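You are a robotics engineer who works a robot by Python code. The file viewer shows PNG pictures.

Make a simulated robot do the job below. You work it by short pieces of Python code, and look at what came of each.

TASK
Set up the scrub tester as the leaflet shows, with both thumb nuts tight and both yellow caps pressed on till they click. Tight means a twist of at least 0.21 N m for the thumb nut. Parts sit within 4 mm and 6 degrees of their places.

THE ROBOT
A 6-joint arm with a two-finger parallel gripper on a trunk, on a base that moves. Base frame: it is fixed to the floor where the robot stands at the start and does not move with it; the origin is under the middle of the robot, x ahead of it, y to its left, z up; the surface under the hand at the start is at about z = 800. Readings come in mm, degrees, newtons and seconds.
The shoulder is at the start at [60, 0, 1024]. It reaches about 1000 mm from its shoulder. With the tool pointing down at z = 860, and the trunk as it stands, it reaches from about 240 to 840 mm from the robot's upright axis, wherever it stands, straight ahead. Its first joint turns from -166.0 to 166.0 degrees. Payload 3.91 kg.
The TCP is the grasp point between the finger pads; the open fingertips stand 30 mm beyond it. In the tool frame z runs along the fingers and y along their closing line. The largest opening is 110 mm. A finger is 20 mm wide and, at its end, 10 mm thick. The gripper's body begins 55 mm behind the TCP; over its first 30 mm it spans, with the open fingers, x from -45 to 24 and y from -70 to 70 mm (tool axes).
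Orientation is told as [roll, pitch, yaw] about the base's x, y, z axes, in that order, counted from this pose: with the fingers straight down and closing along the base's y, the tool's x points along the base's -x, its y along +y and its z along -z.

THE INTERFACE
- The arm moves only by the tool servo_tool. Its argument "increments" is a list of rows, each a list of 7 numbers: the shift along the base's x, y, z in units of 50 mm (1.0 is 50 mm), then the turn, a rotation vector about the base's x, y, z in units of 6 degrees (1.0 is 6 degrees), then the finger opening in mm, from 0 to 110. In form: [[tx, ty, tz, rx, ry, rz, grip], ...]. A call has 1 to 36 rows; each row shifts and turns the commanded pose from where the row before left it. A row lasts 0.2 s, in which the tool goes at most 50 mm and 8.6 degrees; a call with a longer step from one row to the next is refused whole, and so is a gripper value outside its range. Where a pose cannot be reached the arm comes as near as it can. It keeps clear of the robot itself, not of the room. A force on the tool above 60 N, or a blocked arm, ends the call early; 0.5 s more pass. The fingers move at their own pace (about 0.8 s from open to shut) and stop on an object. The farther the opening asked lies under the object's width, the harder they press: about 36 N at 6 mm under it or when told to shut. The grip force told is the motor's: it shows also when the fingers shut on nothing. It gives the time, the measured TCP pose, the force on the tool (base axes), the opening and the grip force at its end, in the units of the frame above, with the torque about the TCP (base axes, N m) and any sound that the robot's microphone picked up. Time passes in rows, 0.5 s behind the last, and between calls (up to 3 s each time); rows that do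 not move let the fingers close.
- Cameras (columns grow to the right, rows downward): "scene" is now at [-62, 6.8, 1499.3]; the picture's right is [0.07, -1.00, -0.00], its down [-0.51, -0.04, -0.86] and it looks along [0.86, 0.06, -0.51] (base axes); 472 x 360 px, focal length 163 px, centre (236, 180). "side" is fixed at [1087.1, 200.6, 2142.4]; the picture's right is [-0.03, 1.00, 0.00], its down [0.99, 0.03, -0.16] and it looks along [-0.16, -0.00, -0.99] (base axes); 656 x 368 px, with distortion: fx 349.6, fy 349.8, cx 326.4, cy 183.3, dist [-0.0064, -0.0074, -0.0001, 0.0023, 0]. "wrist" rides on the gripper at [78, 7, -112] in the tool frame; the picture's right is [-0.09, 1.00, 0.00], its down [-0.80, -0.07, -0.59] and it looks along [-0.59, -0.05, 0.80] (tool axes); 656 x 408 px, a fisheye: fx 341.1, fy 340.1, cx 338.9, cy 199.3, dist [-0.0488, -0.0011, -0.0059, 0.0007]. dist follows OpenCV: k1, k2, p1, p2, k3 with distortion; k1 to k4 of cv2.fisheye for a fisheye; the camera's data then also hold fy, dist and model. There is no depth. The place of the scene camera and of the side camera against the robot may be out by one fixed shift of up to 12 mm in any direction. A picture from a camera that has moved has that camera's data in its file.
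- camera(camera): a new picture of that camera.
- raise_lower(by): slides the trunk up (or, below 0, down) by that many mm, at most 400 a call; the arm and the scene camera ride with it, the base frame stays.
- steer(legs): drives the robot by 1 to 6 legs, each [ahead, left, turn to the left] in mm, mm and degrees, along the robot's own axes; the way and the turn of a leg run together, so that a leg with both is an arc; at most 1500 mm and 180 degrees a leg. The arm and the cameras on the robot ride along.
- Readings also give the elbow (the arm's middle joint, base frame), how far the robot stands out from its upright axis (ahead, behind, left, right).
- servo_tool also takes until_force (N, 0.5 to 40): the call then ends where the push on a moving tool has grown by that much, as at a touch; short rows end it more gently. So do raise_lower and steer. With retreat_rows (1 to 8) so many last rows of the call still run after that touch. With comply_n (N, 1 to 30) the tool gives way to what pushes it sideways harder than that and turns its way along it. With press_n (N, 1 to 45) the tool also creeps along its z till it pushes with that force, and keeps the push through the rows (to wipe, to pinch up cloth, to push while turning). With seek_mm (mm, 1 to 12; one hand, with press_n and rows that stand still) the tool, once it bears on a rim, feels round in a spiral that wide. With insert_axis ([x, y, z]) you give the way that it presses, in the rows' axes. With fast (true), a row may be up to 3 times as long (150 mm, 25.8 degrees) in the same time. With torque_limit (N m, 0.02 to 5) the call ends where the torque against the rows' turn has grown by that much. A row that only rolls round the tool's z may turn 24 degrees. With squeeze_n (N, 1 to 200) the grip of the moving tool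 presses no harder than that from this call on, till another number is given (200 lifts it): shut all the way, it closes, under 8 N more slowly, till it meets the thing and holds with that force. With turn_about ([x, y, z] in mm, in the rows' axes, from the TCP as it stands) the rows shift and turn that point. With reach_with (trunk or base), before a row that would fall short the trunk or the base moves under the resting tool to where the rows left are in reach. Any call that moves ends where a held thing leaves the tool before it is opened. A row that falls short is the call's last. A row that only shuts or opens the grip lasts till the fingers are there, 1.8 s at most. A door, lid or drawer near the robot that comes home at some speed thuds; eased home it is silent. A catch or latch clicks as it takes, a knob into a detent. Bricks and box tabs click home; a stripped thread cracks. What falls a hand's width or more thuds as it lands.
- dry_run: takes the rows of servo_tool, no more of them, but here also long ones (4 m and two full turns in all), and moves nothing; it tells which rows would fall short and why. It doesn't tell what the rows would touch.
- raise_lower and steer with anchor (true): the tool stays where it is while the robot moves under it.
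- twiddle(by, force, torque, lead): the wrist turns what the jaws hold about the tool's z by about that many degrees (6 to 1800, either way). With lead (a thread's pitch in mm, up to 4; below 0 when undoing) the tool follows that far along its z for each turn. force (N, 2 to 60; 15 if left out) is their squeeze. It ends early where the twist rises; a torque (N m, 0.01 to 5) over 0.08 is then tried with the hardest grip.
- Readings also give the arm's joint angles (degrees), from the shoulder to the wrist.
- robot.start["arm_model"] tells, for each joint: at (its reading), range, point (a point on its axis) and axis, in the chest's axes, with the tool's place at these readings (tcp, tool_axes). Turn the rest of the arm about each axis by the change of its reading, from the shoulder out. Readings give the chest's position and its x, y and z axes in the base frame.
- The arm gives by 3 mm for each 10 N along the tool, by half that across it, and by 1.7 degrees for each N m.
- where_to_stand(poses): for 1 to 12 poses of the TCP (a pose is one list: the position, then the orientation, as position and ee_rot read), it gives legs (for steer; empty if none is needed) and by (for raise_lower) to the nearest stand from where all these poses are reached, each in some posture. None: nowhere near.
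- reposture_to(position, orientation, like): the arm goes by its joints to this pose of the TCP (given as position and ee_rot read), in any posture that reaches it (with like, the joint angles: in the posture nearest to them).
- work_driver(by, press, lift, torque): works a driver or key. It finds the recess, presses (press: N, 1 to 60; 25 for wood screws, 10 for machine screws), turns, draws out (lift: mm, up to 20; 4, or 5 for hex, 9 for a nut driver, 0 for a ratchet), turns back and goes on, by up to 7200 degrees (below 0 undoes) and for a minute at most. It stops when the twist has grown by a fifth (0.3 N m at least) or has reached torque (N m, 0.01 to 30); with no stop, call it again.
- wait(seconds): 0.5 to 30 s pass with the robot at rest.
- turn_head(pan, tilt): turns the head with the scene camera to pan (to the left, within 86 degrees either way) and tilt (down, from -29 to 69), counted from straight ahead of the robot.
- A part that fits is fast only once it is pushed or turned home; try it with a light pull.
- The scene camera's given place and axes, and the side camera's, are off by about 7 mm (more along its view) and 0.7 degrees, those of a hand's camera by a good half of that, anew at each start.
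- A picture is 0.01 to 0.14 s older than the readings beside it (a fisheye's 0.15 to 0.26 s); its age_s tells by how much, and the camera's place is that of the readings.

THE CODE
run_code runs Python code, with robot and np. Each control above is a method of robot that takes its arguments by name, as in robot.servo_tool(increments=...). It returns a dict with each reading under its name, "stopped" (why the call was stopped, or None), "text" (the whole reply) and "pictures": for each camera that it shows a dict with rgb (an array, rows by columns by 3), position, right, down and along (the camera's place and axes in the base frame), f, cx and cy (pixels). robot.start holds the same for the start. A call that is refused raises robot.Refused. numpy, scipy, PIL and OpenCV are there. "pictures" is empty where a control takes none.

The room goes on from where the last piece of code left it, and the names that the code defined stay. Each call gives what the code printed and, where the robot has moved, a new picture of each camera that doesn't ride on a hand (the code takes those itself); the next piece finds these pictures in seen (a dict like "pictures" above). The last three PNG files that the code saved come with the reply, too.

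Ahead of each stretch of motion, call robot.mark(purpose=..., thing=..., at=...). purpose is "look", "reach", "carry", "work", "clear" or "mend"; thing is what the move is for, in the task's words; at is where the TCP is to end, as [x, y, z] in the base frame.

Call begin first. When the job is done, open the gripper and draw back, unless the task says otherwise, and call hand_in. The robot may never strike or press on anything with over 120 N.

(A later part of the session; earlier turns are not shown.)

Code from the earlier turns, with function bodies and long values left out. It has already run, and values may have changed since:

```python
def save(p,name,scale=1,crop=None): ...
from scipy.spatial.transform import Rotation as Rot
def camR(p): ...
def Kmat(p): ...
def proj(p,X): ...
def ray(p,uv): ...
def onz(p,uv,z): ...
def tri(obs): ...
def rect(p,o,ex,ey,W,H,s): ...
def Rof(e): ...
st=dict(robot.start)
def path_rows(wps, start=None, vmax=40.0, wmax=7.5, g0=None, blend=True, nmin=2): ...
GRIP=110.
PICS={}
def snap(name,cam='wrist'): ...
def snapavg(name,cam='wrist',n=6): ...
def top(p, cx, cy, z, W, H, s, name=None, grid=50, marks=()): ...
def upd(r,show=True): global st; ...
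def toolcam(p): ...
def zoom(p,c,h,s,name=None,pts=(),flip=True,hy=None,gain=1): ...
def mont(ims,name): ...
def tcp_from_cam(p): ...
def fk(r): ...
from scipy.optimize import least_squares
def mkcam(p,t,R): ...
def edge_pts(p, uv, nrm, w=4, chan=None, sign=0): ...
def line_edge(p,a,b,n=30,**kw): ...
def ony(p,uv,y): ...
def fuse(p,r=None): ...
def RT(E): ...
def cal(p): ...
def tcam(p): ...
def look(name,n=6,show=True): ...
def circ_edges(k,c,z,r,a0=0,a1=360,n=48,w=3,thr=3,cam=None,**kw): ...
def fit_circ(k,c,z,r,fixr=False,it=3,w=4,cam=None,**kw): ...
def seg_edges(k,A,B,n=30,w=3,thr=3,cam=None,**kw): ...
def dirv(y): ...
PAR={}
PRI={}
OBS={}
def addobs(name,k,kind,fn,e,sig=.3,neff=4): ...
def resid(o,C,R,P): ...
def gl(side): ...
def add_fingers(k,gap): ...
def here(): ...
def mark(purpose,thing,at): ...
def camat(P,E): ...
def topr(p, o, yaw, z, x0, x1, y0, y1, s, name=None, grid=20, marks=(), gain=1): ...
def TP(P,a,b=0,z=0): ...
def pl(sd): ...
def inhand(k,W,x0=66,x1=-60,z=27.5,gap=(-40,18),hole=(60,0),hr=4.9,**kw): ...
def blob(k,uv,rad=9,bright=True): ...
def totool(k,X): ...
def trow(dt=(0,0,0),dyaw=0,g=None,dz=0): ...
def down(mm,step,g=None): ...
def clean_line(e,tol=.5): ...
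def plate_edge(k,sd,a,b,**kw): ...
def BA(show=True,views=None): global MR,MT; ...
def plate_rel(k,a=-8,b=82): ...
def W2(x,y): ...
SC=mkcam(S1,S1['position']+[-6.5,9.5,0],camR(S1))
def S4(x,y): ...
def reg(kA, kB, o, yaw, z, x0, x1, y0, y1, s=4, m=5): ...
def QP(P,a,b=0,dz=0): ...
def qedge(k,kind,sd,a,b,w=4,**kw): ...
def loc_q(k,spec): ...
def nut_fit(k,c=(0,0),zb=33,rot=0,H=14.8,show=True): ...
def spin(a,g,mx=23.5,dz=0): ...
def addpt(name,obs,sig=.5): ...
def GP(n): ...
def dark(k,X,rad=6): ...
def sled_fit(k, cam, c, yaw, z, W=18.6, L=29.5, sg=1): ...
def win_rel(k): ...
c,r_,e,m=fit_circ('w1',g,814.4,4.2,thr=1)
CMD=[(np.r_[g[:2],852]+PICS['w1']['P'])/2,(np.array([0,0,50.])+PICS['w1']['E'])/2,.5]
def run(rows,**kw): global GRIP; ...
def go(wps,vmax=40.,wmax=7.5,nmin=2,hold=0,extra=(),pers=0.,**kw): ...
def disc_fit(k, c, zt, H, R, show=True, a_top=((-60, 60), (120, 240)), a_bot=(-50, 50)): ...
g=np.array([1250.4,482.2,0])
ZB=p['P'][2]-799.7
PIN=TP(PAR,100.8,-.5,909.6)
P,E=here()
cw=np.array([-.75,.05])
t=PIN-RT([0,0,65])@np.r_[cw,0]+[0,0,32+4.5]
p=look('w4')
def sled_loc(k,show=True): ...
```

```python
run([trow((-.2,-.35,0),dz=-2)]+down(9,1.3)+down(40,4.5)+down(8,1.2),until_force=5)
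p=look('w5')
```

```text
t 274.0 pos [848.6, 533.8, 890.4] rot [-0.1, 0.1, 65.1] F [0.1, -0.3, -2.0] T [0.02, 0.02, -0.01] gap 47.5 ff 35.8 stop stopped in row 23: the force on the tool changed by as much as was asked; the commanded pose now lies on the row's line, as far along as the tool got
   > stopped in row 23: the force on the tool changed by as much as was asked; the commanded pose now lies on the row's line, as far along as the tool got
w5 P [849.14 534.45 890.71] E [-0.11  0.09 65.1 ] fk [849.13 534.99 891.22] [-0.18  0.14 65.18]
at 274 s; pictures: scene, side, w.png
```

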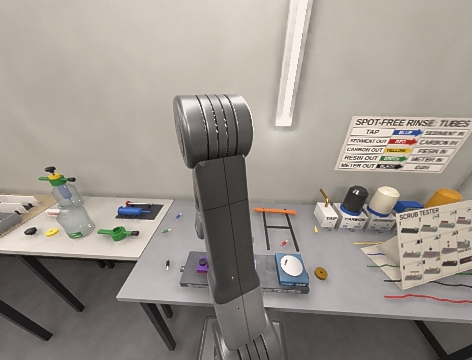

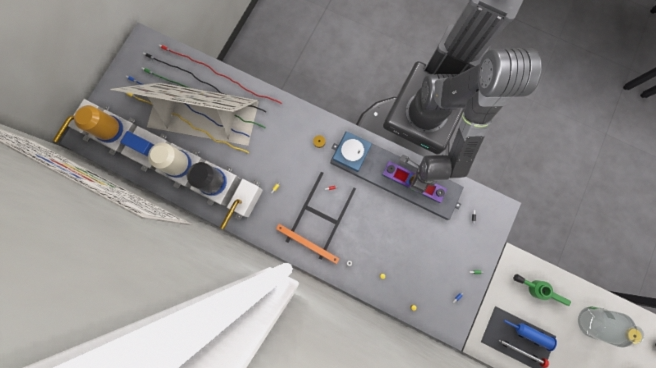

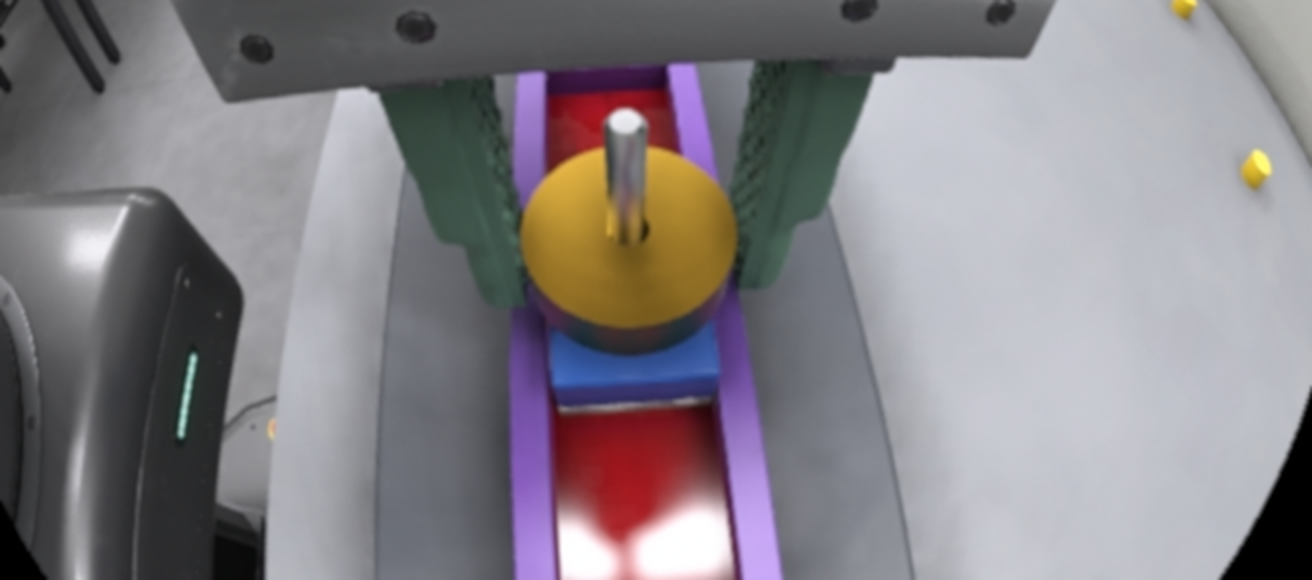

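```python
P,E=here()
mark('clear','brass weight',P+[0,0,65])
run([[0,0,-.008,0,0,0,56],[0,0,0,0,0,0,60]])
g=GP('w1')
mark('reach','brass weight',[g[0],g[1],833])
go([(P+[0,0,68],[0,0,65],60),(P+[-20,-46,78],[0,0,65],60),([g[0]+35,g[1]+80,962],[0,0,61],60),([g[0],g[1],905],[0,0,60],60),([g[0],g[1],854],[0,0,60],60)],hold=1)
p=look('v1')
x=disc_fit('v1',totool('v1',g),p['P'][2]-815.7,16,24,a_top=((-80,80),(100,260)))
g=p['P']+RT(p['E'])@x[:3];print(g)
```

```text
t 275.3 pos [849.1, 534.1, 890.7] rot [0.0, 0.2, 65.1] F [0.0, 0.2, 0.3] T [0.0, 0.03, -0.01] gap 60.4 ff 0.1 stop None
   arrival error [0.21 0.66 0.48] [0.1  0.13 0.03]
t 279.5 pos [687.9, 170.4, 854.5] rot [0.1, -0.1, 60.0] F [-0.5, 0.6, 0.7] T [-0.01, -0.02, 0.01] gap 60.4 ff 0.0 stop None
   arrival error [-1.63  0.63  0.4 ] [ 0.12 -0.13 -0.06]
v1 P [688.07 171.37 854.4 ] E [ 0.12 -0.13 59.94] fk [687.41 172.16 853.19] [ 0.2  -0.09 60.  ]
v1 x,y,ztop,H [-1.65 -1.8  39.11 16.12] 0.058537208359362936
[690.43 172.01 815.3 ]
at 279 s; pictures: scene, side, w.png
```

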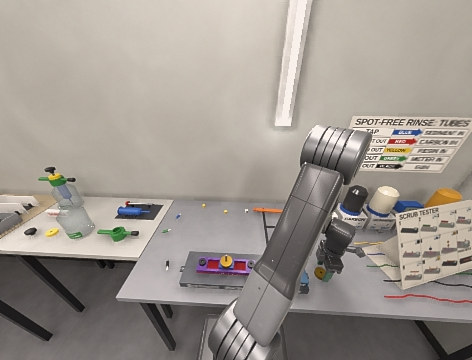

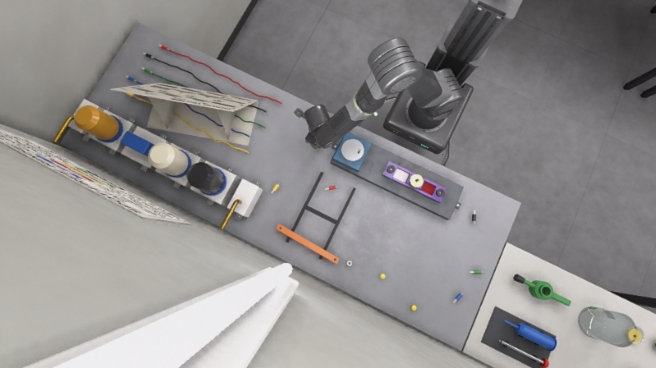

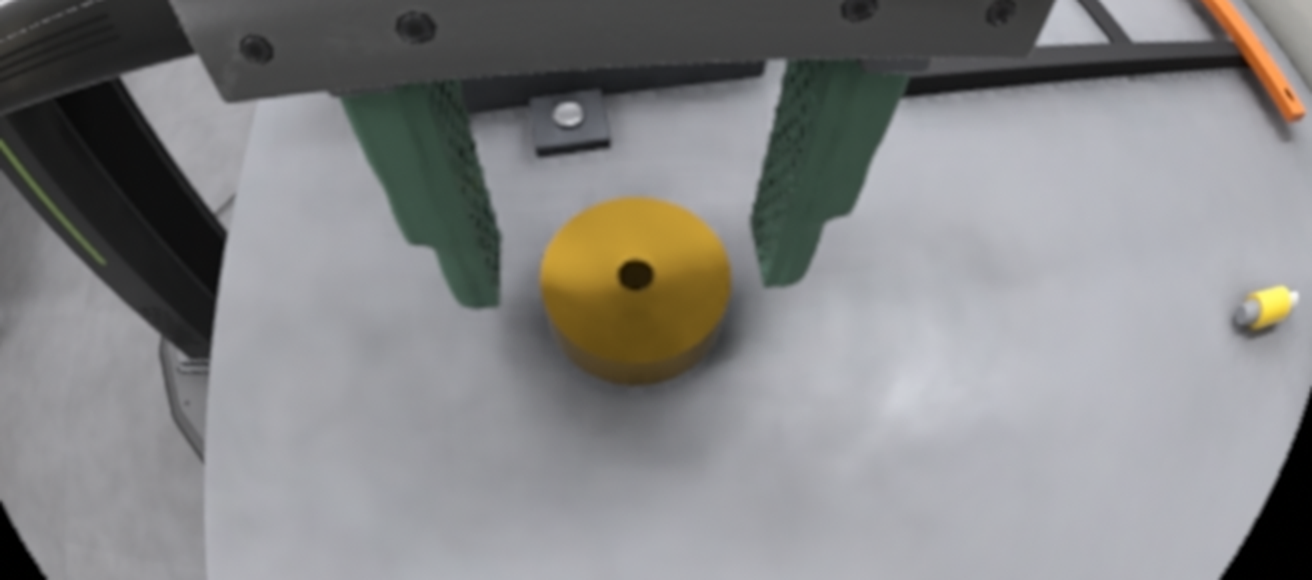

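```python
go([([g[0],g[1],832.5],[0,0,60],56)],vmax=9,pers=.3)
run([[0,0,0,0,0,0,0]],squeeze_n=36)
p=look('v2',show=False);ZB=p['P'][2]-799.7;print(ZB)
assert 45<st['finger_gap']<50
x=disc_fit('v2',(0,0),ZB-16,16,24)
PIN=(sled_loc('w5',False)+PIN)/2
P,E=here();t=PIN-RT([0,0,65])@np.r_[x[:2],0]+[0,0,ZB+4.5]
mark('carry','brass weight',[PIN[0],PIN[1],875+ZB])
go([(P+[0,0,70],[0,0,60],0),([g[0]+30,g[1]+70,964],[0,0,61],0),(t+[-18,-40,18],[0,0,65],0),(t+[0,0,6],[0,0,65],0),(t,[0,0,65],0)],vmax=34,hold=2)
p=look('v3')
x=disc_fit('v3',(0,0),ZB-16,16,24)
pin=sled_loc('v3')
```

```text
t 280.5 pos [689.9, 172.0, 832.7] rot [0.2, -0.2, 60.0] F [0.0, 0.5, -0.4] T [-0.01, 0.02, 0.02] gap 57.4 ff 0.1 stop None
   arrival error [-1.13 -0.18  0.04] [ 0.21 -0.25 -0.03]
t 281.8 pos [689.8, 170.8, 833.3] rot [0.0, 0.0, 60.0] F [0.0, -0.5, 2.3] T [0.08, -0.02, 0.01] gap 47.3 ff 35.9 stop None
   > mean force: [0.29, -0.15, 1.04]
v2 P [689.72 170.85 832.81] E [ 0.09 -0.01 60.02] fk [690.25 171.59 832.83] [ 0.04  0.02 60.  ]
33.106585396931905
v2 x,y,ztop,H [-0.38 -0.03 18.51 16.44] 0.06417401574034898
w5 {'l': 18.34, 'r': -19.38, 'near': -30.33} pin [848.47 534.54 909.6 ] in tool [  0.23   0.61 -18.89]
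t 286.3 pos [847.8, 537.1, 944.9] rot [0.1, 0.0, 64.8] F [0.3, 0.7, -2.3] T [-0.01, 0.0, 0.02] gap 47.3 ff 35.8 stop None
   > mean force: [0.11, 0.09, -2.74]
   arrival error [-0.36  2.97 -2.4 ] [ 0.1  -0.01 -0.27]
v3 P [847.8  537.51 944.81] E [ 0.1  -0.01 64.73] fk [848.07 537.01 946.31] [ 0.01 -0.01 64.65]
v3 x,y,ztop,H [ 0.11  0.05 17.6  15.98] 0.0539501502479105
v3 {'l': 18.44, 'r': -19.19, 'near': -30.05} pin [848.59 534.53 909.6 ] in tool [ 2.36 -2.05 35.2 ]
at 286 s; pictures: scene, side, w.png, z.png
```

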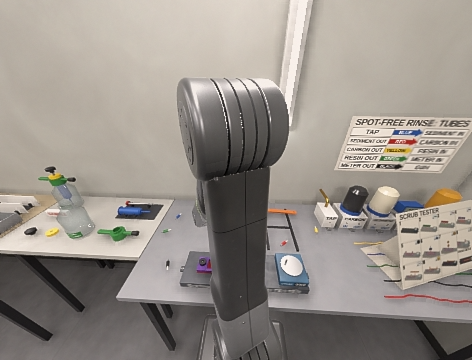

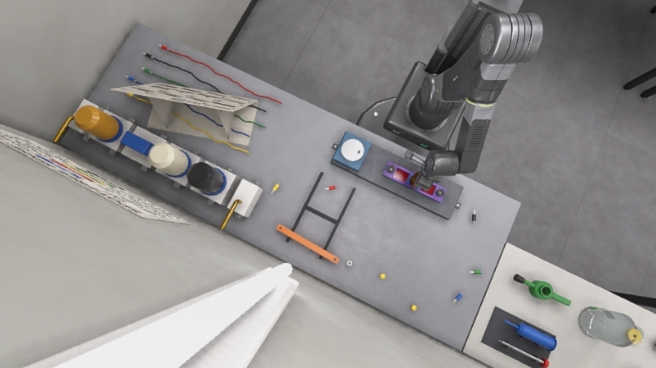

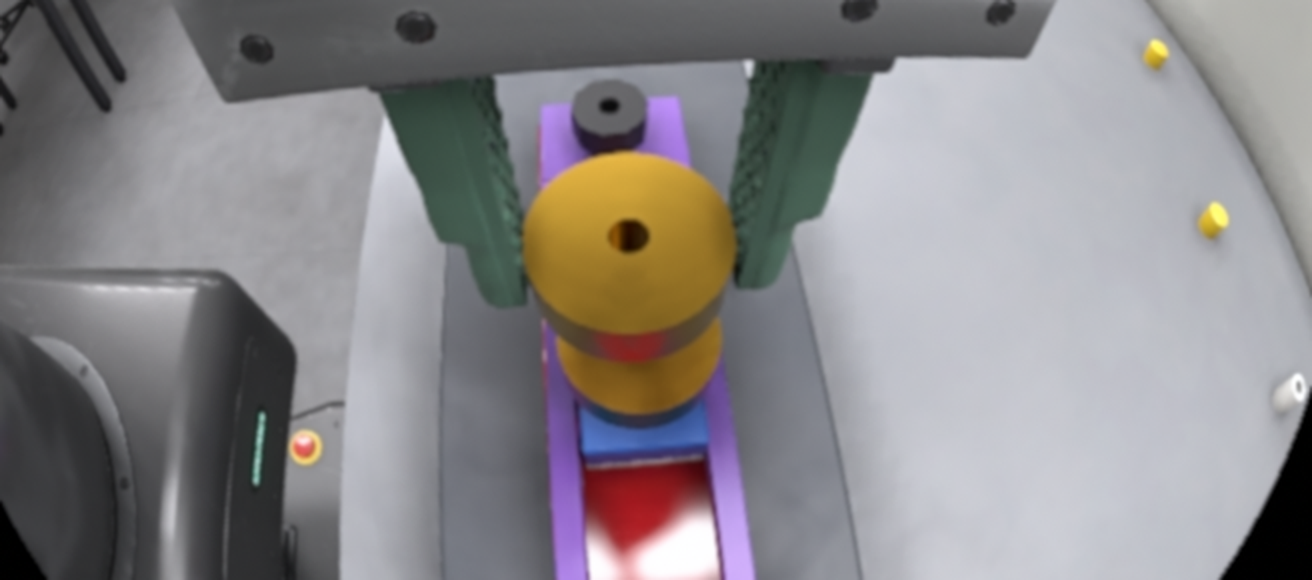

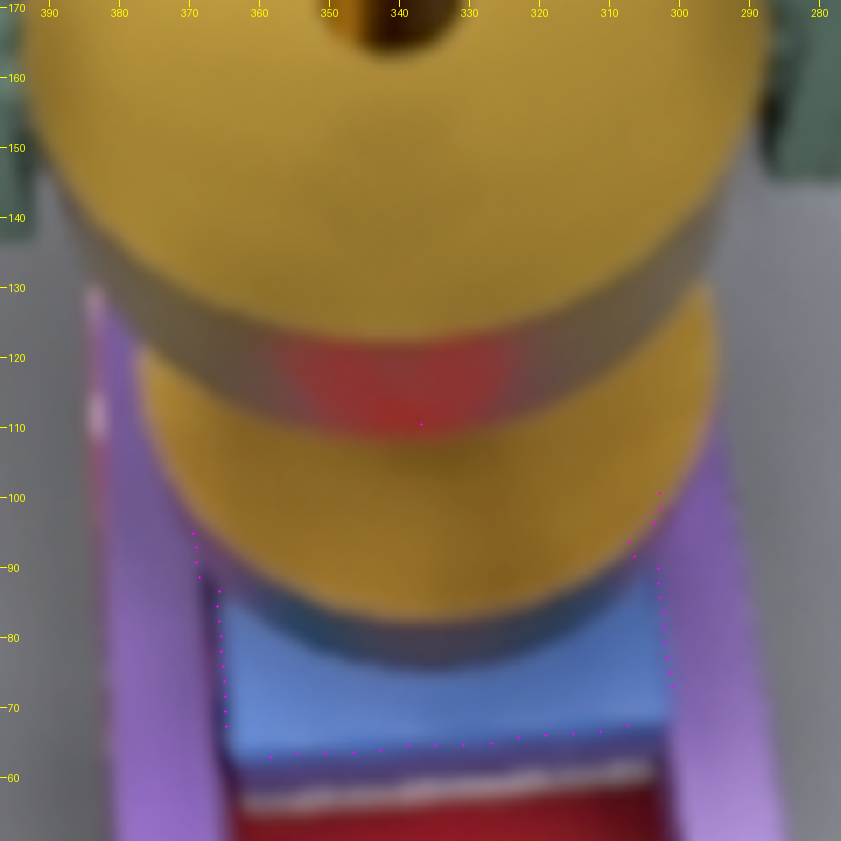

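```python
def sled_loc(k,show=True):
    q=cal(k);d,n=dirv(65);c=np.r_[PIN[:2],859.2];o={};pts=[]
    for nm,(a,b) in dict(l=((-28,18.8),(-19,18.8)),r=((-28,-18.8),(-19,-18.8)),near=((-29.8,15),(-29.8,-15))).items():
        e=seg_edges(k,c+a[0]*d+a[1]*n,c+b[0]*d+b[1]*n,14,w=3.5,thr=1,chan=[-.3,1,.3] if nm=='near' else [-1,1,.2]);X=onz(q,e,859.2)-c;o[nm]=np.median(X@(d if nm=='near' else n));pts+=list(e)
    pin=PIN+(o['near']+29.85)*d+(o['l']+o['r'])/2*n
    print(k,{a:round(float(b),2) for a,b in o.items()},'pin',pin,'in tool',totool(k,pin))
    if show: zoom(PICS[k],proj(q,c),60,7,'z.png',pts=pts+[proj(q,pin-[0,0,50.4])],gain=1.2)
    return pin
cw=x[:2];off=totool('v3',sled_loc('v3',False))[:2]-cw
run([trow((*(off*.45),0),dz=.2)]*2+[[0]*7])
p=look('v4',show=False);off=totool('v4',sled_loc('v4'))[:2]-cw;print(off)
if np.linalg.norm(off)<1.3:
    run([trow((*(off*.8),0),dz=-.6)]+down(8,1.3)+down(24,4.5)+down(9,1.2),until_force=5)
    p=look('v5');print(p['P'][2]-33.5)
```

```text
v3 {'l': 18.39, 'r': -19.16, 'near': -30.05} pin [848.6  534.52 909.6 ] in tool [ 2.36 -2.07 35.2 ]
t 287.0 pos [848.6, 533.1, 946.7] rot [0.1, -0.1, 64.8] F [-0.3, -0.1, -2.2] T [0.0, -0.01, 0.01] gap 47.3 ff 36.0 stop None
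   arrival error [-0.57  0.71 -0.51] [ 0.09 -0.06 -0.19]
v4 P [848.37 533.2  946.62] E [ 0.11 -0.07 64.76] fk [849.43 533.21 947.78] [-0.   -0.01 64.65]
v4 {'l': 18.26, 'r': -19.77, 'near': -30.47} pin [848.76 533.98 909.6 ] in tool [-0.84 -0.09 37.02]
[-0.95 -0.14]
t 288.8 pos [849.0, 533.3, 944.0] rot [0.2, -0.1, 64.8] F [0.2, 1.0, -2.7] T [0.06, -0.03, -0.04] gap 47.3 ff 35.8 stop stopped in row 7: the force on the tool changed by as much as was asked; the commanded pose now lies on the row's line, as far along as the tool got
   > stopped in row 7: the force on the tool changed by as much as was asked; the commanded pose now lies on the row's line, as far along as the tool got
v5 P [849.   533.02 943.97] E [ 0.21 -0.07 64.7 ] fk [849.2  533.13 944.59] [ 0.02 -0.06 64.67]
910.4709262483043
at 289 s; pictures: scene, side, z.png, w.png
```

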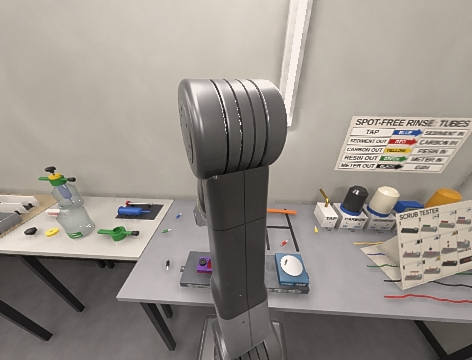

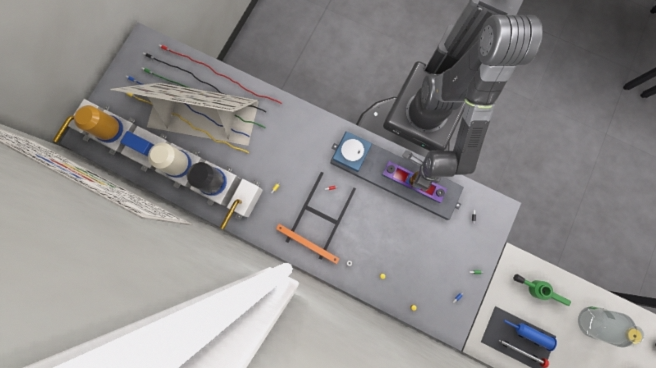

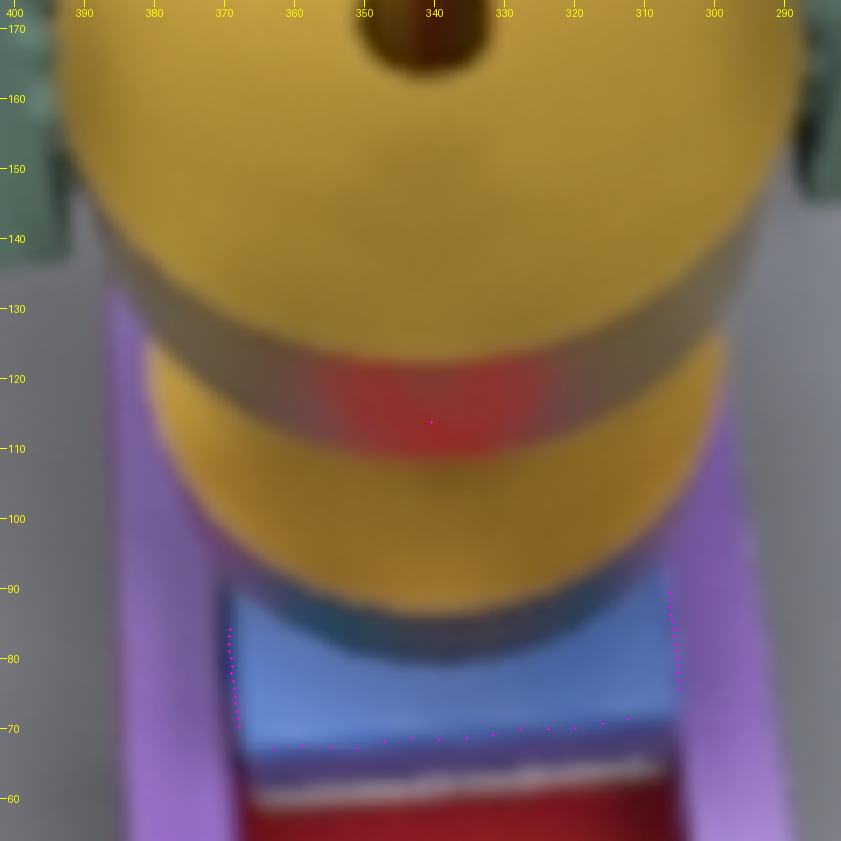

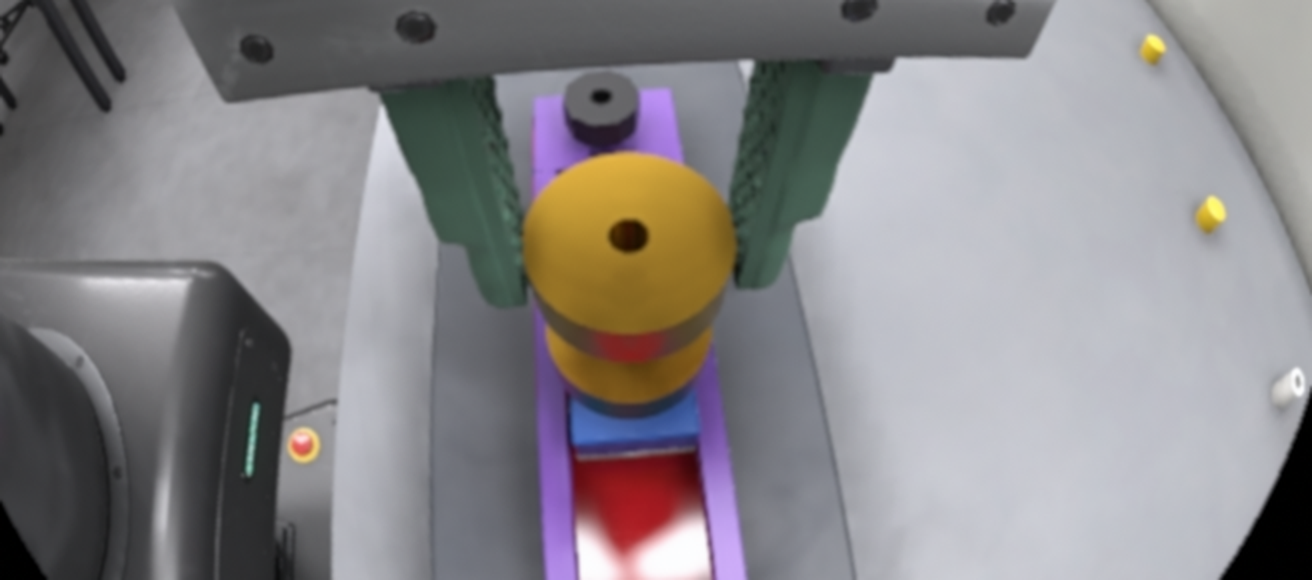

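```python
off=totool('v5',sled_loc('v5'))[:2]-cw;print(off)
for k in ['v3','v4','v5']:
    c,r_,e,m=fit_circ(k,PIN,875,24,a0=245-75,a1=245+75,thr=1);print(k,r_,totool(k,[*c,910]),end=' ')
    c,r_,e,m=fit_circ(k,PIN,875,24,fixr=True,a0=245-75,a1=245+75,thr=1);print(totool(k,[*c,910]))
disc_fit('v5',(0,0),17.5,16,24)
```

```text
v5 {'l': 18.44, 'r': -19.58, 'near': -30.46} pin [848.59 534.07 909.6 ] in tool [-0.74  0.69 34.37]
[-0.85  0.65]
v3 23.572904805254634 [ 2.3  -2.48 34.8 ] [ 1.8  -2.54 34.8 ]
v4 23.812544225936747 [-1.26 -0.47 36.62] [-1.48 -0.51 36.62]
v5 23.844388135490053 [-1.14  0.26 33.97] [-1.33  0.23 33.97]
v5 x,y,ztop,H [ 0.1   0.04 17.65 16.03] 0.053371573027948926
at 289 s; pictures: z.png
```

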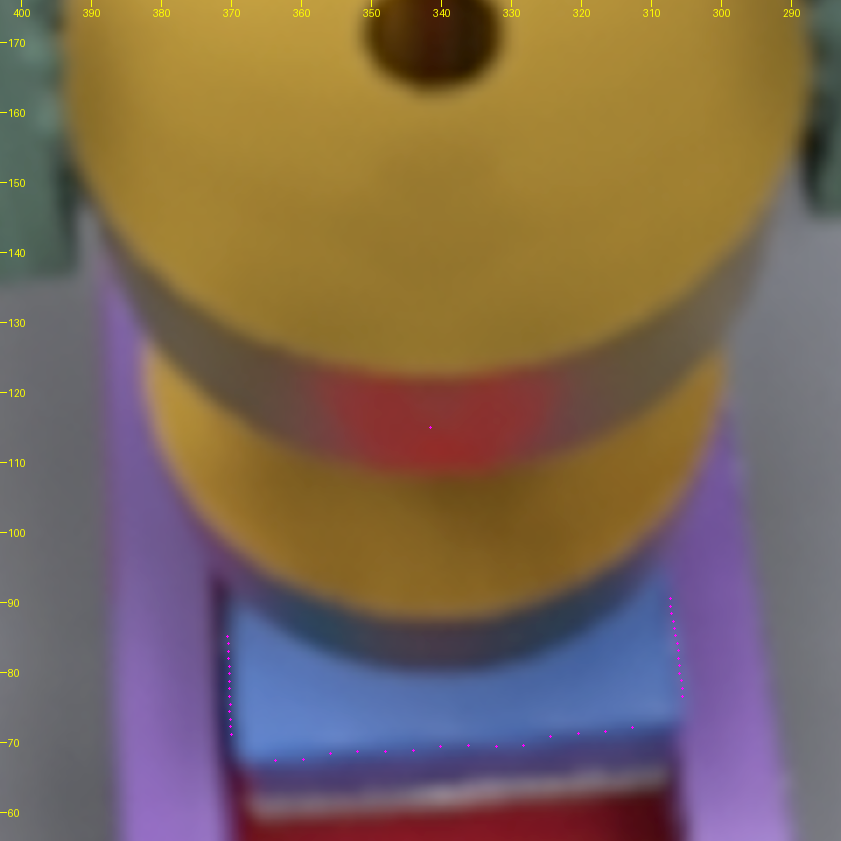

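```python
run([trow((-1.0,.6,0),dz=.2),[0]*7]+down(5,1.25)+down(24,4.5)+down(9,1.2),until_force=5)
p=look('v6');print(p['P'][2]-33.5)
off=totool('v6',sled_loc('v6'))[:2]-cw;print(off)
```

```text
t 293.2 pos [849.1, 534.3, 908.7] rot [0.1, 0.0, 64.8] F [-0.5, 0.6, -1.6] T [0.0, 0.04, -0.06] gap 47.3 ff 35.6 stop stopped in row 19: the force on the tool changed by as much as was asked; the commanded pose now lies on the row's line, as far along as the tool got
   > stopped in row 19: the force on the tool changed by as much as was asked; the commanded pose now lies on the row's line, as far along as the tool got
v6 P [849.78 533.78 908.91] E [ 0.14 -0.01 64.69] fk [850.21 534.9  909.4 ] [ 0.11  0.   64.65]
875.4092686286991
v6 {'l': 18.1, 'r': -19.81, 'near': -30.96} pin [848.64 533.49 909.6 ] in tool [ 0.74  0.91 -0.69]
[0.63 0.86]
at 293 s; pictures: scene, side, w.png, z.png
```

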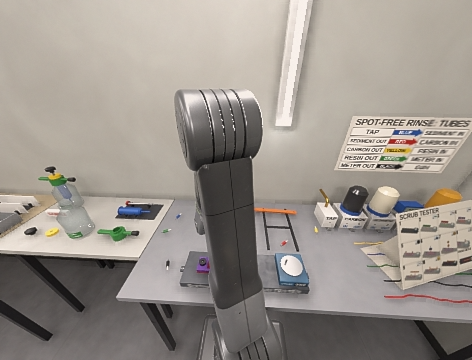

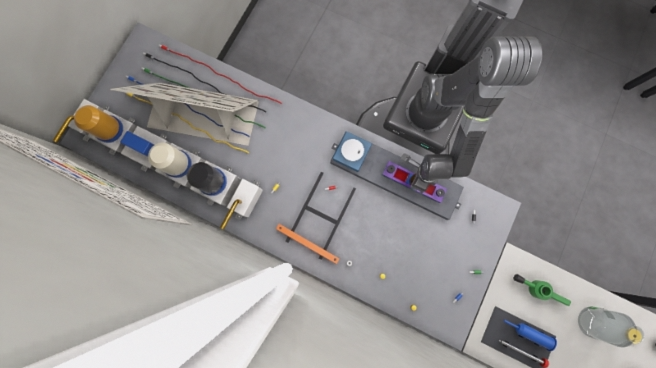

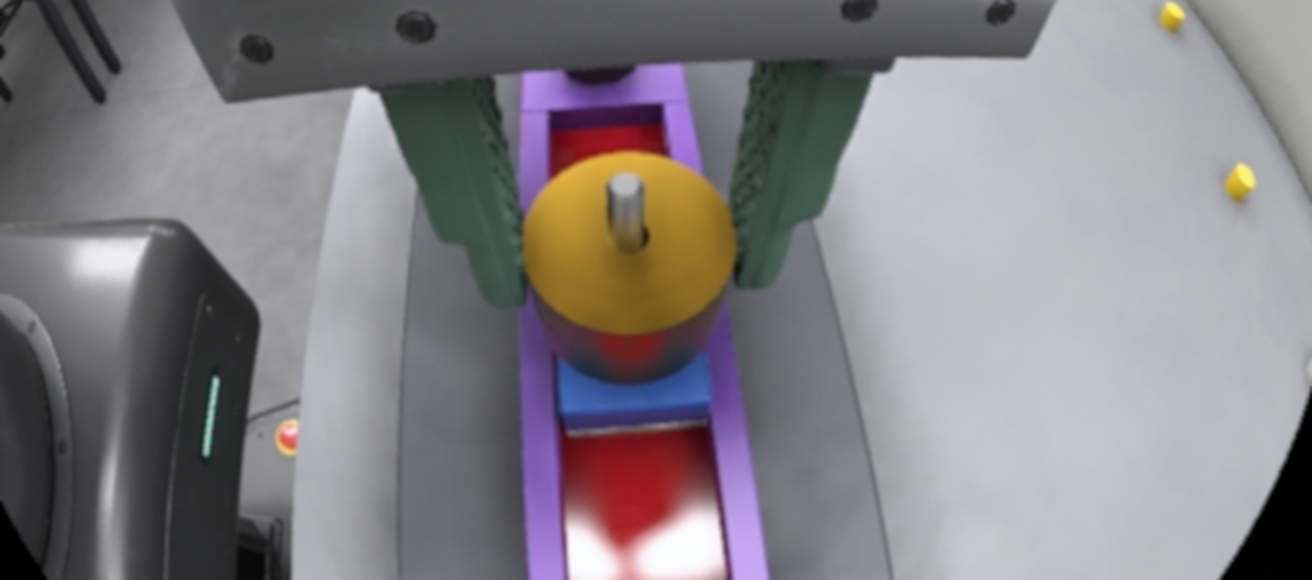

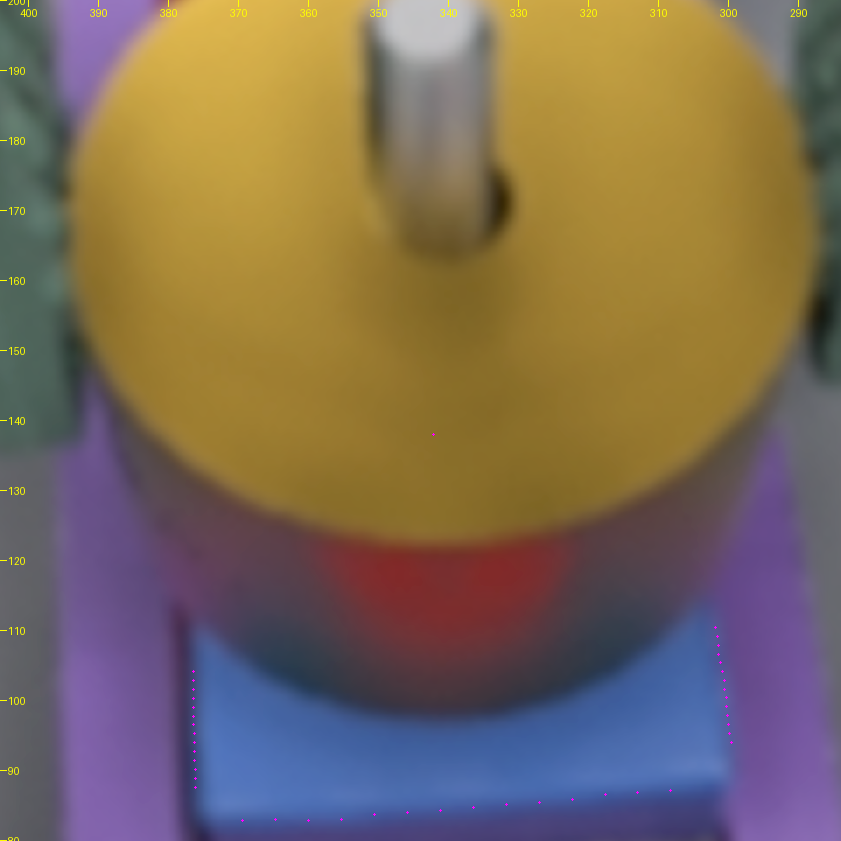

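```python
SPc,res=tri([(cal('w3'),W2(1266,412)),(cal('w4'),W2(1295,388)),(cal('v5'),W2(1296,381)),(SC,S4(438,733))]);print(SPc,res)
assert abs(SPc[0]-1157)<6 and 812<SPc[2]<828
P,E=here()
mark('clear','brass weight',P+[0,0,50])
run([[0,0,-.008,0,0,0,56],[0,0,0,0,0,0,58]])
g=SPc
mark('reach','white spacer',[g[0],g[1],835])
go([(P+[0,0,50],[0,0,64],58),(P+[50,-38,56],[0,0,50],50),([g[0]-30,g[1]+22,905],[0,0,-5],30),([g[0],g[1],882],[0,0,-10],30),([g[0],g[1],860],[0,0,-10],30)],hold=1)
p=look('s1')
zoom(p,(340,150),45,9,'z.png',pts=proj(cal(p),g))
```

```text
[1156.8   297.03  818.35] [array([ 0.7, -0.1]), array([ 0.1, -0.8]), array([-0.8, -0. ]), array([0.3, 0.2])]
t 294.1 pos [848.6, 534.8, 908.4] rot [0.2, 0.0, 64.8] F [-0.5, 0.0, 0.0] T [-0.01, 0.01, 0.02] gap 56.3 ff 0.0 stop None
   arrival error [-1.21  1.41  0.13] [0.01 0.02 0.05]
t 298.3 pos [1155.5, 297.8, 861.3] rot [-0.2, 0.0, -9.9] F [-0.2, -0.1, -0.1] T [-0.01, 0.01, -0.03] gap 30.8 ff 0.0 stop None
   arrival error [-0.93  0.5   0.92] [-0.19  0.07  0.12]
s1 P [1155.87  297.53  860.92] E [-0.19  0.07 -9.88] fk [1154.05  297.19  860.34] [-0.2   0.1  -9.99]
at 298 s; pictures: scene, side, w.png, z.png
```

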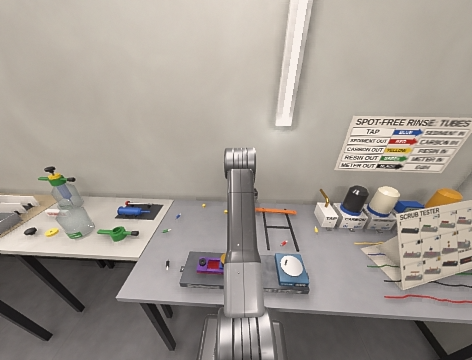

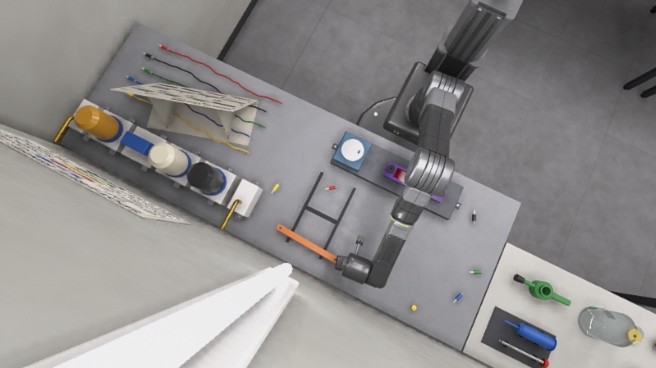

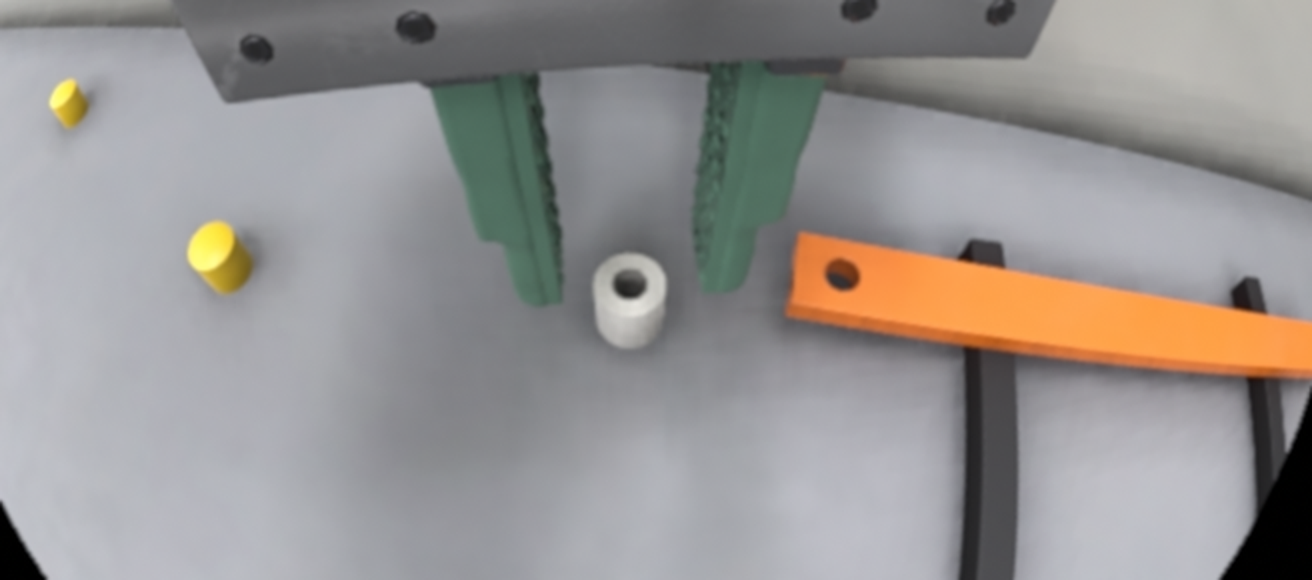

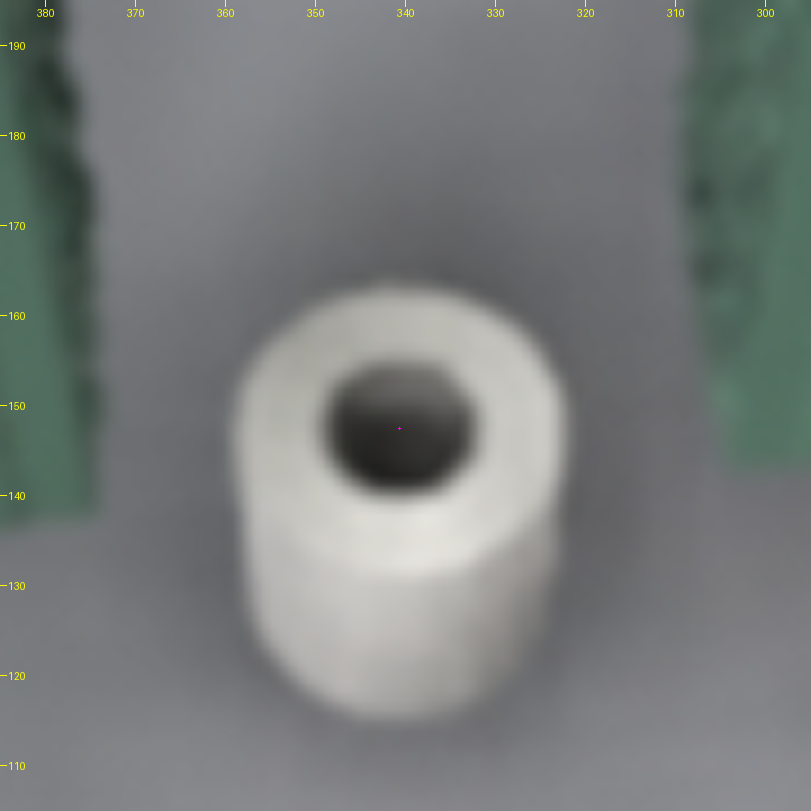

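```python
def cyl_fit(k,c,zt,zb,R,cam=None,front=0,a_top=((70,290),),fix='zb',hole=None):
    q=cam or cal(k);x=np.array([c[0],c[1],zt,zb,R],float);x0=x.copy()
    for it in range(3):
        w_=4 if it==0 else 2
        et=np.concatenate([circ_edges(k,x[:2],x[2],x[4],front+a0,front+a1,30,cam=q,thr=1,w=w_) for a0,a1 in a_top])
        eb=circ_edges(k,x[:2],x[3],x[4],front-55,front+55,20,cam=q,thr=1,w=w_+2*(it==0))
        i={'zb':3,'R':4,'zt':2}[fix]
        f=lambda x:np.r_[np.linalg.norm(onz(q,et,x[2])[:,:2]-x[:2],axis=1)-x[4],np.linalg.norm(onz(q,eb,x[3])[:,:2]-x[:2],axis=1)-x[4]]
        ins=lambda y:np.insert(y,i,x0[i])
        s=least_squares(lambda y:f(ins(y)),np.delete(x,i),loss='soft_l1',f_scale=.15);x=ins(s.x)
    print(k,'x,y,zt,zb,R',x,np.median(abs(s.fun)));return x
xs=cyl_fit('s1',g,819,799.7,9,front=170)
print(fit_circ('s1',xs,xs[2],4.4)[:2])
print('link corners',totool('s1',onz(cal('s1'),[W2(800,233),W2(792,294)],818.7)))
```

```text
s1 x,y,zt,zb,R [1156.11  297.25  819.54  799.7     9.25] 0.10177133471106359
(array([1156.26,  297.13]), np.float64(4.278395307282096))
link corners [[-12.01 -47.73  42.36]
 [  6.22 -41.57  42.37]]
at 298 s; pictures: none, as the robot has not moved
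```

```python
go([([1156.3,297.1,834],[0,0,-10],27)],vmax=10,pers=.3)
run([[0,0,0,0,0,0,0]],squeeze_n=22)
p=look('s2',show=False);ZB=p['P'][2]-799.7;print(ZB)
assert 15<st['finger_gap']<20
print(fit_circ('s2',(0,0),ZB-19.5,4.4,cam=tcam('s2'))[:2])
CP=np.array([748.6,322.1,910.3])
P,E=here();t=CP+13*dirv(-25)[0]+[0,0,ZB+9]
mark('carry','white spacer',[CP[0],CP[1],872+ZB])
go([(P+[-2,0,48],[0,0,-10],0),([960,305,958],[0,0,-19],0),(t+[25,-2,6],[0,0,-25],0),(t,[0,0,-25],0)],vmax=36,hold=2)
p=look('s3')
print(fit_circ('s3',(0,0),ZB-19.5,4.4,cam=tcam('s3'))[:2])
zoom(p,(340,135),60,7,'z.png',pts=proj(cal(p),[CP,CP-[0,0,38.5]]))
```

```text
t 299.6 pos [1155.0, 295.9, 832.5] rot [-0.1, 0.2, -9.9] F [-0.3, 0.3, 0.3] T [-0.02, 0.02, -0.05] gap 27.8 ff 0.0 stop None
   arrival error [-1.52 -0.61 -1.3 ] [-0.17  0.19  0.12]
t 301.1 pos [1155.0, 297.6, 834.1] rot [-0.2, -0.1, -9.9] F [-0.1, 0.5, 0.0] T [0.05, -0.02, -0.01] gap 16.2 ff 21.3 stop None
   > mean force: [-0.05, -0.01, -0.05]
s2 P [1154.82  297.13  833.94] E [-0.21 -0.07 -9.91] fk [1154.46  295.76  835.53] [-0.27 -0.29 -9.98]
34.240487917149835
(array([-1.4 , -0.06]), np.float64(4.387285806572991))
t 305.2 pos [759.6, 313.9, 952.6] rot [0.2, 0.0, -24.9] F [-1.2, 0.1, -0.3] T [0.0, -0.01, 0.01] gap 16.2 ff 20.9 stop None
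   > mean force: [-0.24, 0.09, -0.16]
   arrival error [-0.66 -2.08 -0.32] [ 0.15 -0.13  0.11]
s3 P [759.72 314.52 953.22] E [  0.15  -0.13 -24.89] fk [760.07 314.49 954.54] [  0.09  -0.16 -24.82]
(array([-1.32, -0.05]), np.float64(4.370623705808359))
at 305 s; pictures: scene, side, w.png, z.png
```

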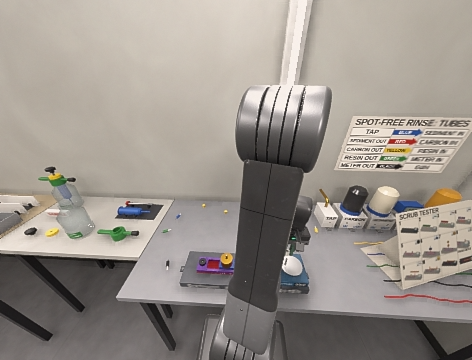

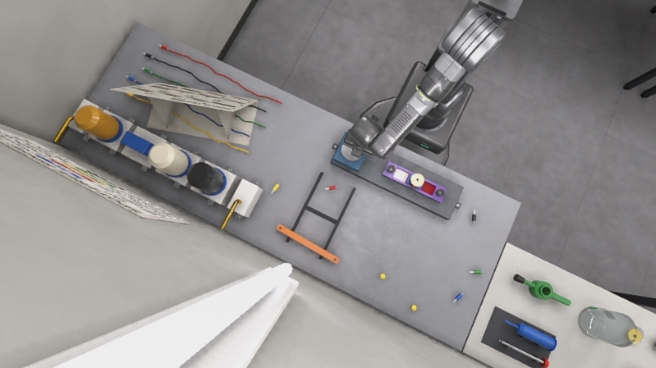

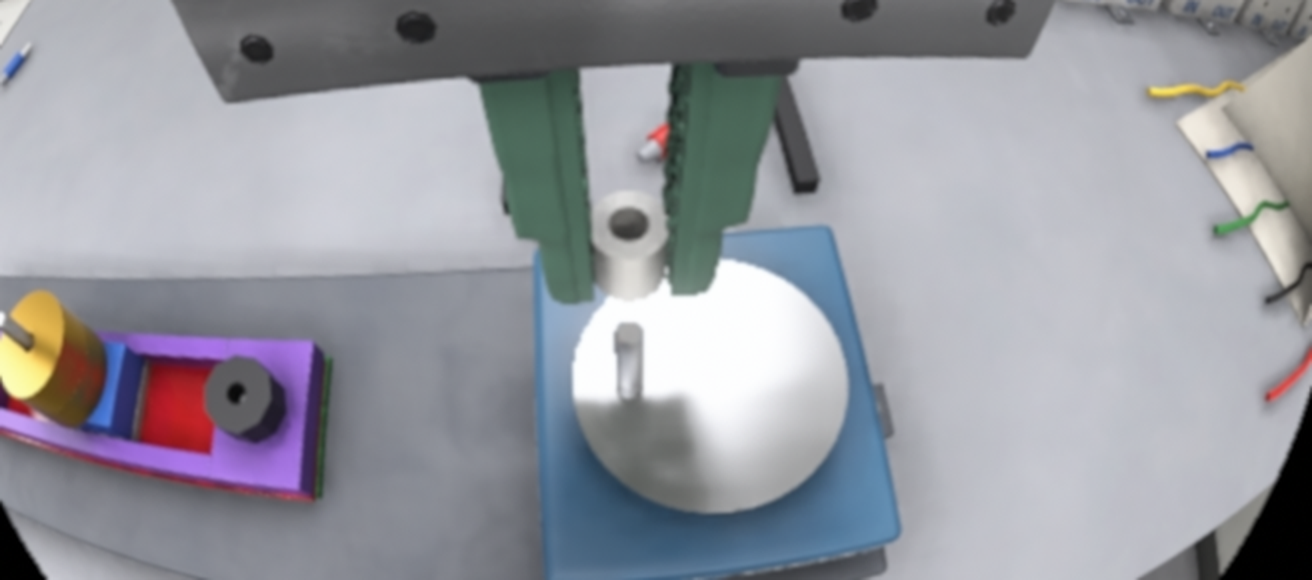

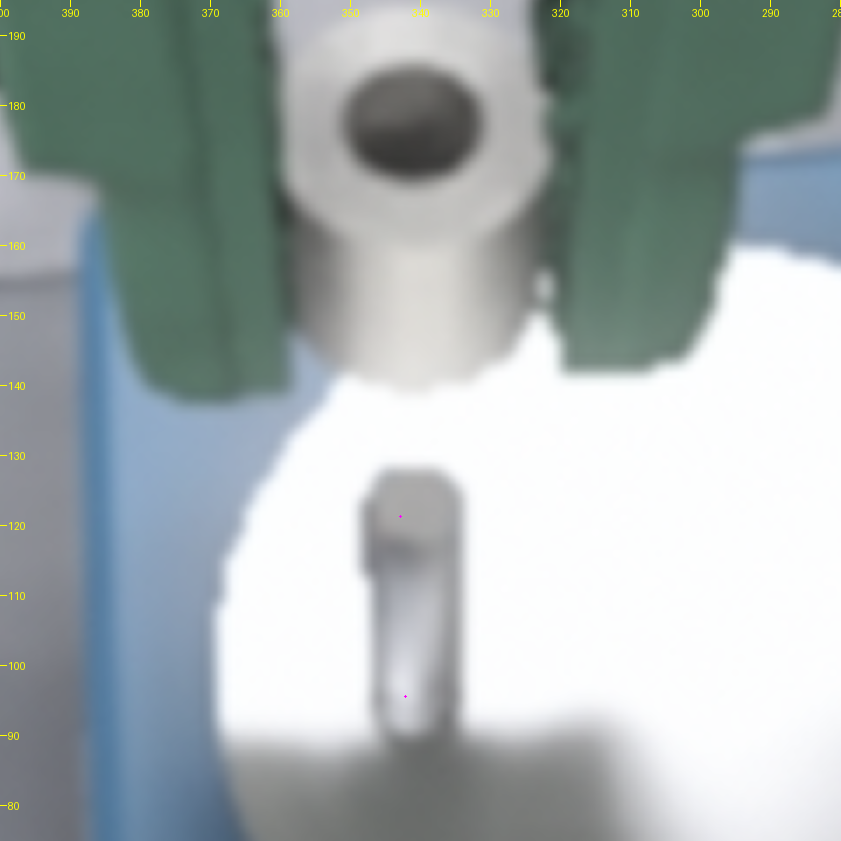

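```python
PAR['tnz']=867.4;PRI['tnz']=(867.3,.6)
def nut_obs(k,which):
    a=0 if which==1 else PAR['tL'];c,r_,e,m=fit_circ(k,TP(PAR,a),PAR['tnz'],4.05,thr=.7,fixr=True)
    addobs('nut%d'%which,k,'pt',lambda P:TP(P,0 if which==1 else P['tL'],0,P['tnz']),proj(cal(k),[*c,PAR['tnz']]),sig=.5);return c-TP(PAR,a)[:2],m
for k,w_ in [('m3',2),('m4',2),('m7',2),('m7',1),('n15',2),('w3',2),('w4',2),('v4',2),('v5',2),('s3',1)]: print(k,w_,nut_obs(k,w_))
for k in ['w4','v4','v5']:
    for sd in (1,-1): plate_edge(k,sd,35,130)
for key in [k for k in OBS if k[0]=='Cb']: del OBS[key]
for k in ('Cbx','Cby'): del PAR[k]
PRI['Cbz']=(871.8,1)
addobs('Ct','s3','pt',lambda P:(P['Ctx'],P['Cty'],P['Ctz']),(341,123),sig=.5)
addobs('Cb','s3','pt',lambda P:(P['Ctx'],P['Cty'],P['Cbz']),(340.3,95.5),sig=.7)
plate_edge('s3',-1,-90,100)
BA(['t','C'])
CP=GP('Ct');d,n=dirv(PAR['tyaw']);v=CP-TP(PAR,0);print('crank pin',v@d,v@n)
cs=np.array([-1.35,-.05]);t=CP-RT([0,0,-25])@np.r_[cs,0]+[0,0,ZB+3.5]
go([(t+[0,0,2],[0,0,-25],0),(t,[0,0,-25],0)],vmax=7,hold=2,pers=.3)
p=look('s4')
print(nut_obs('s4',1));plate_edge('s4',-1,-90,100);BA(['C'])
print(totool('s4',GP('Ct')))
zoom(p,(340,135),40,10,'z.png',pts=proj(cal(p),[GP('Ct'),GP('Ct')-[0,0,38.5]]))
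```

```text
m3 2 (array([-0.04,  0.16]), np.float64(0.39688579970433313))
m4 2 (array([0.67, 1.01]), np.float64(0.3772480433832044))
m7 2 (array([ 1.3 , -0.64]), np.float64(0.3287242221368254))
m7 1 (array([ 0.85, -0.56]), np.float64(0.044643909282508165))
n15 2 (array([0.29, 0.28]), np.float64(0.047313618884424535))
w3 2 (array([ 1.38, -0.1 ]), np.float64(0.4985909014647223))
w4 2 (array([1.13, 1.18]), np.float64(0.376757222340649))
v4 2 (array([-0.23,  0.  ]), np.float64(0.2691354292860413))
v5 2 (array([-0.4 , -0.56]), np.float64(0.49710635751357524))
s3 1 (array([ 0.27, -0.8 ]), np.float64(0.383358927020359))
mount [ 2.5  -0.7   1.33  0.13 -0.51 -0.22] sd [0.24 0.14 0.36 0.03 0.07 0.04]
tx=805.39(0.17)  ty=443.85(0.17)  tyaw=65.13(0.05)  tL=200.15(0.24)  tsz=859.06(0.44)  tpz=828.71(0.40)  tw=69.81(0.16)  Ctx=748.40(0.28)  Cty=321.73(0.39)  Ctz=910.31(0.45)  Cbz=871.20(0.84)  tnz=867.73(0.35)
rms {('pl-1_-8', 'g5'): 0.69, ('qend1_-26', 'n13'): 0.68, ('qside1_-210', 'n14'): 0.99, ('qside-1_-210', 'n14'): 0.61, ('qin1_-170', 'n14'): 0.8, ('Ct', 'm4'): 0.68, ('Bt', 'n15'): 0.66, ('Bt', 'n8'): 0.6, ('qside-1_-165', 'b3'): 0.64, ('qin1_-165', 'b4'): 1.02} med 0.19 pose corr max [1.14 0.75 2.61 0.08 0.05 0.3 ]
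crank pin -134.77086336033346 0.35215411569098976
t 306.4 pos [747.7, 321.7, 946.8] rot [0.3, 0.0, -24.9] F [-0.1, 0.4, -0.8] T [0.03, 0.02, 0.0] gap 16.2 ff 20.7 stop None
   > mean force: [0.23, 0.18, 0.22]
   arrival error [ 0.9  -1.13 -1.08] [ 0.3  -0.09  0.17]
s4 P [748.32 321.53 947.06] E [  0.25  -0.05 -24.85] fk [748.14 320.65 948.35] [  0.08  -0.16 -24.82]
(array([0.76, 0.64]), np.float64(0.3581154225375274))
mount [ 2.49 -0.7   1.37  0.14 -0.51 -0.22] sd [0.23 0.14 0.35 0.03 0.07 0.04]
Ctx=748.44(0.27)  Cty=321.75(0.39)  Ctz=910.29(0.45)  Cbz=871.19(0.84)
rms {('pl-1_-8', 'g5'): 0.69, ('qend1_-26', 'n13'): 0.69, ('qside1_-210', 'n14'): 0.99, ('qside-1_-210', 'n14'): 0.61, ('qin1_-170', 'n14'): 0.8, ('Ct', 'm4'): 0.68, ('Bt', 'n15'): 0.66, ('Bt', 'n8'): 0.61, ('qside-1_-165', 'b3'): 0.65, ('qin1_-165', 'b4'): 1.02} med 0.19 pose corr max [1.11 0.77 2.61 0.08 0.05 0.3 ]
[-0.03  0.41 36.59]
at 306 s; pictures: scene, side, w.png, z.png
```

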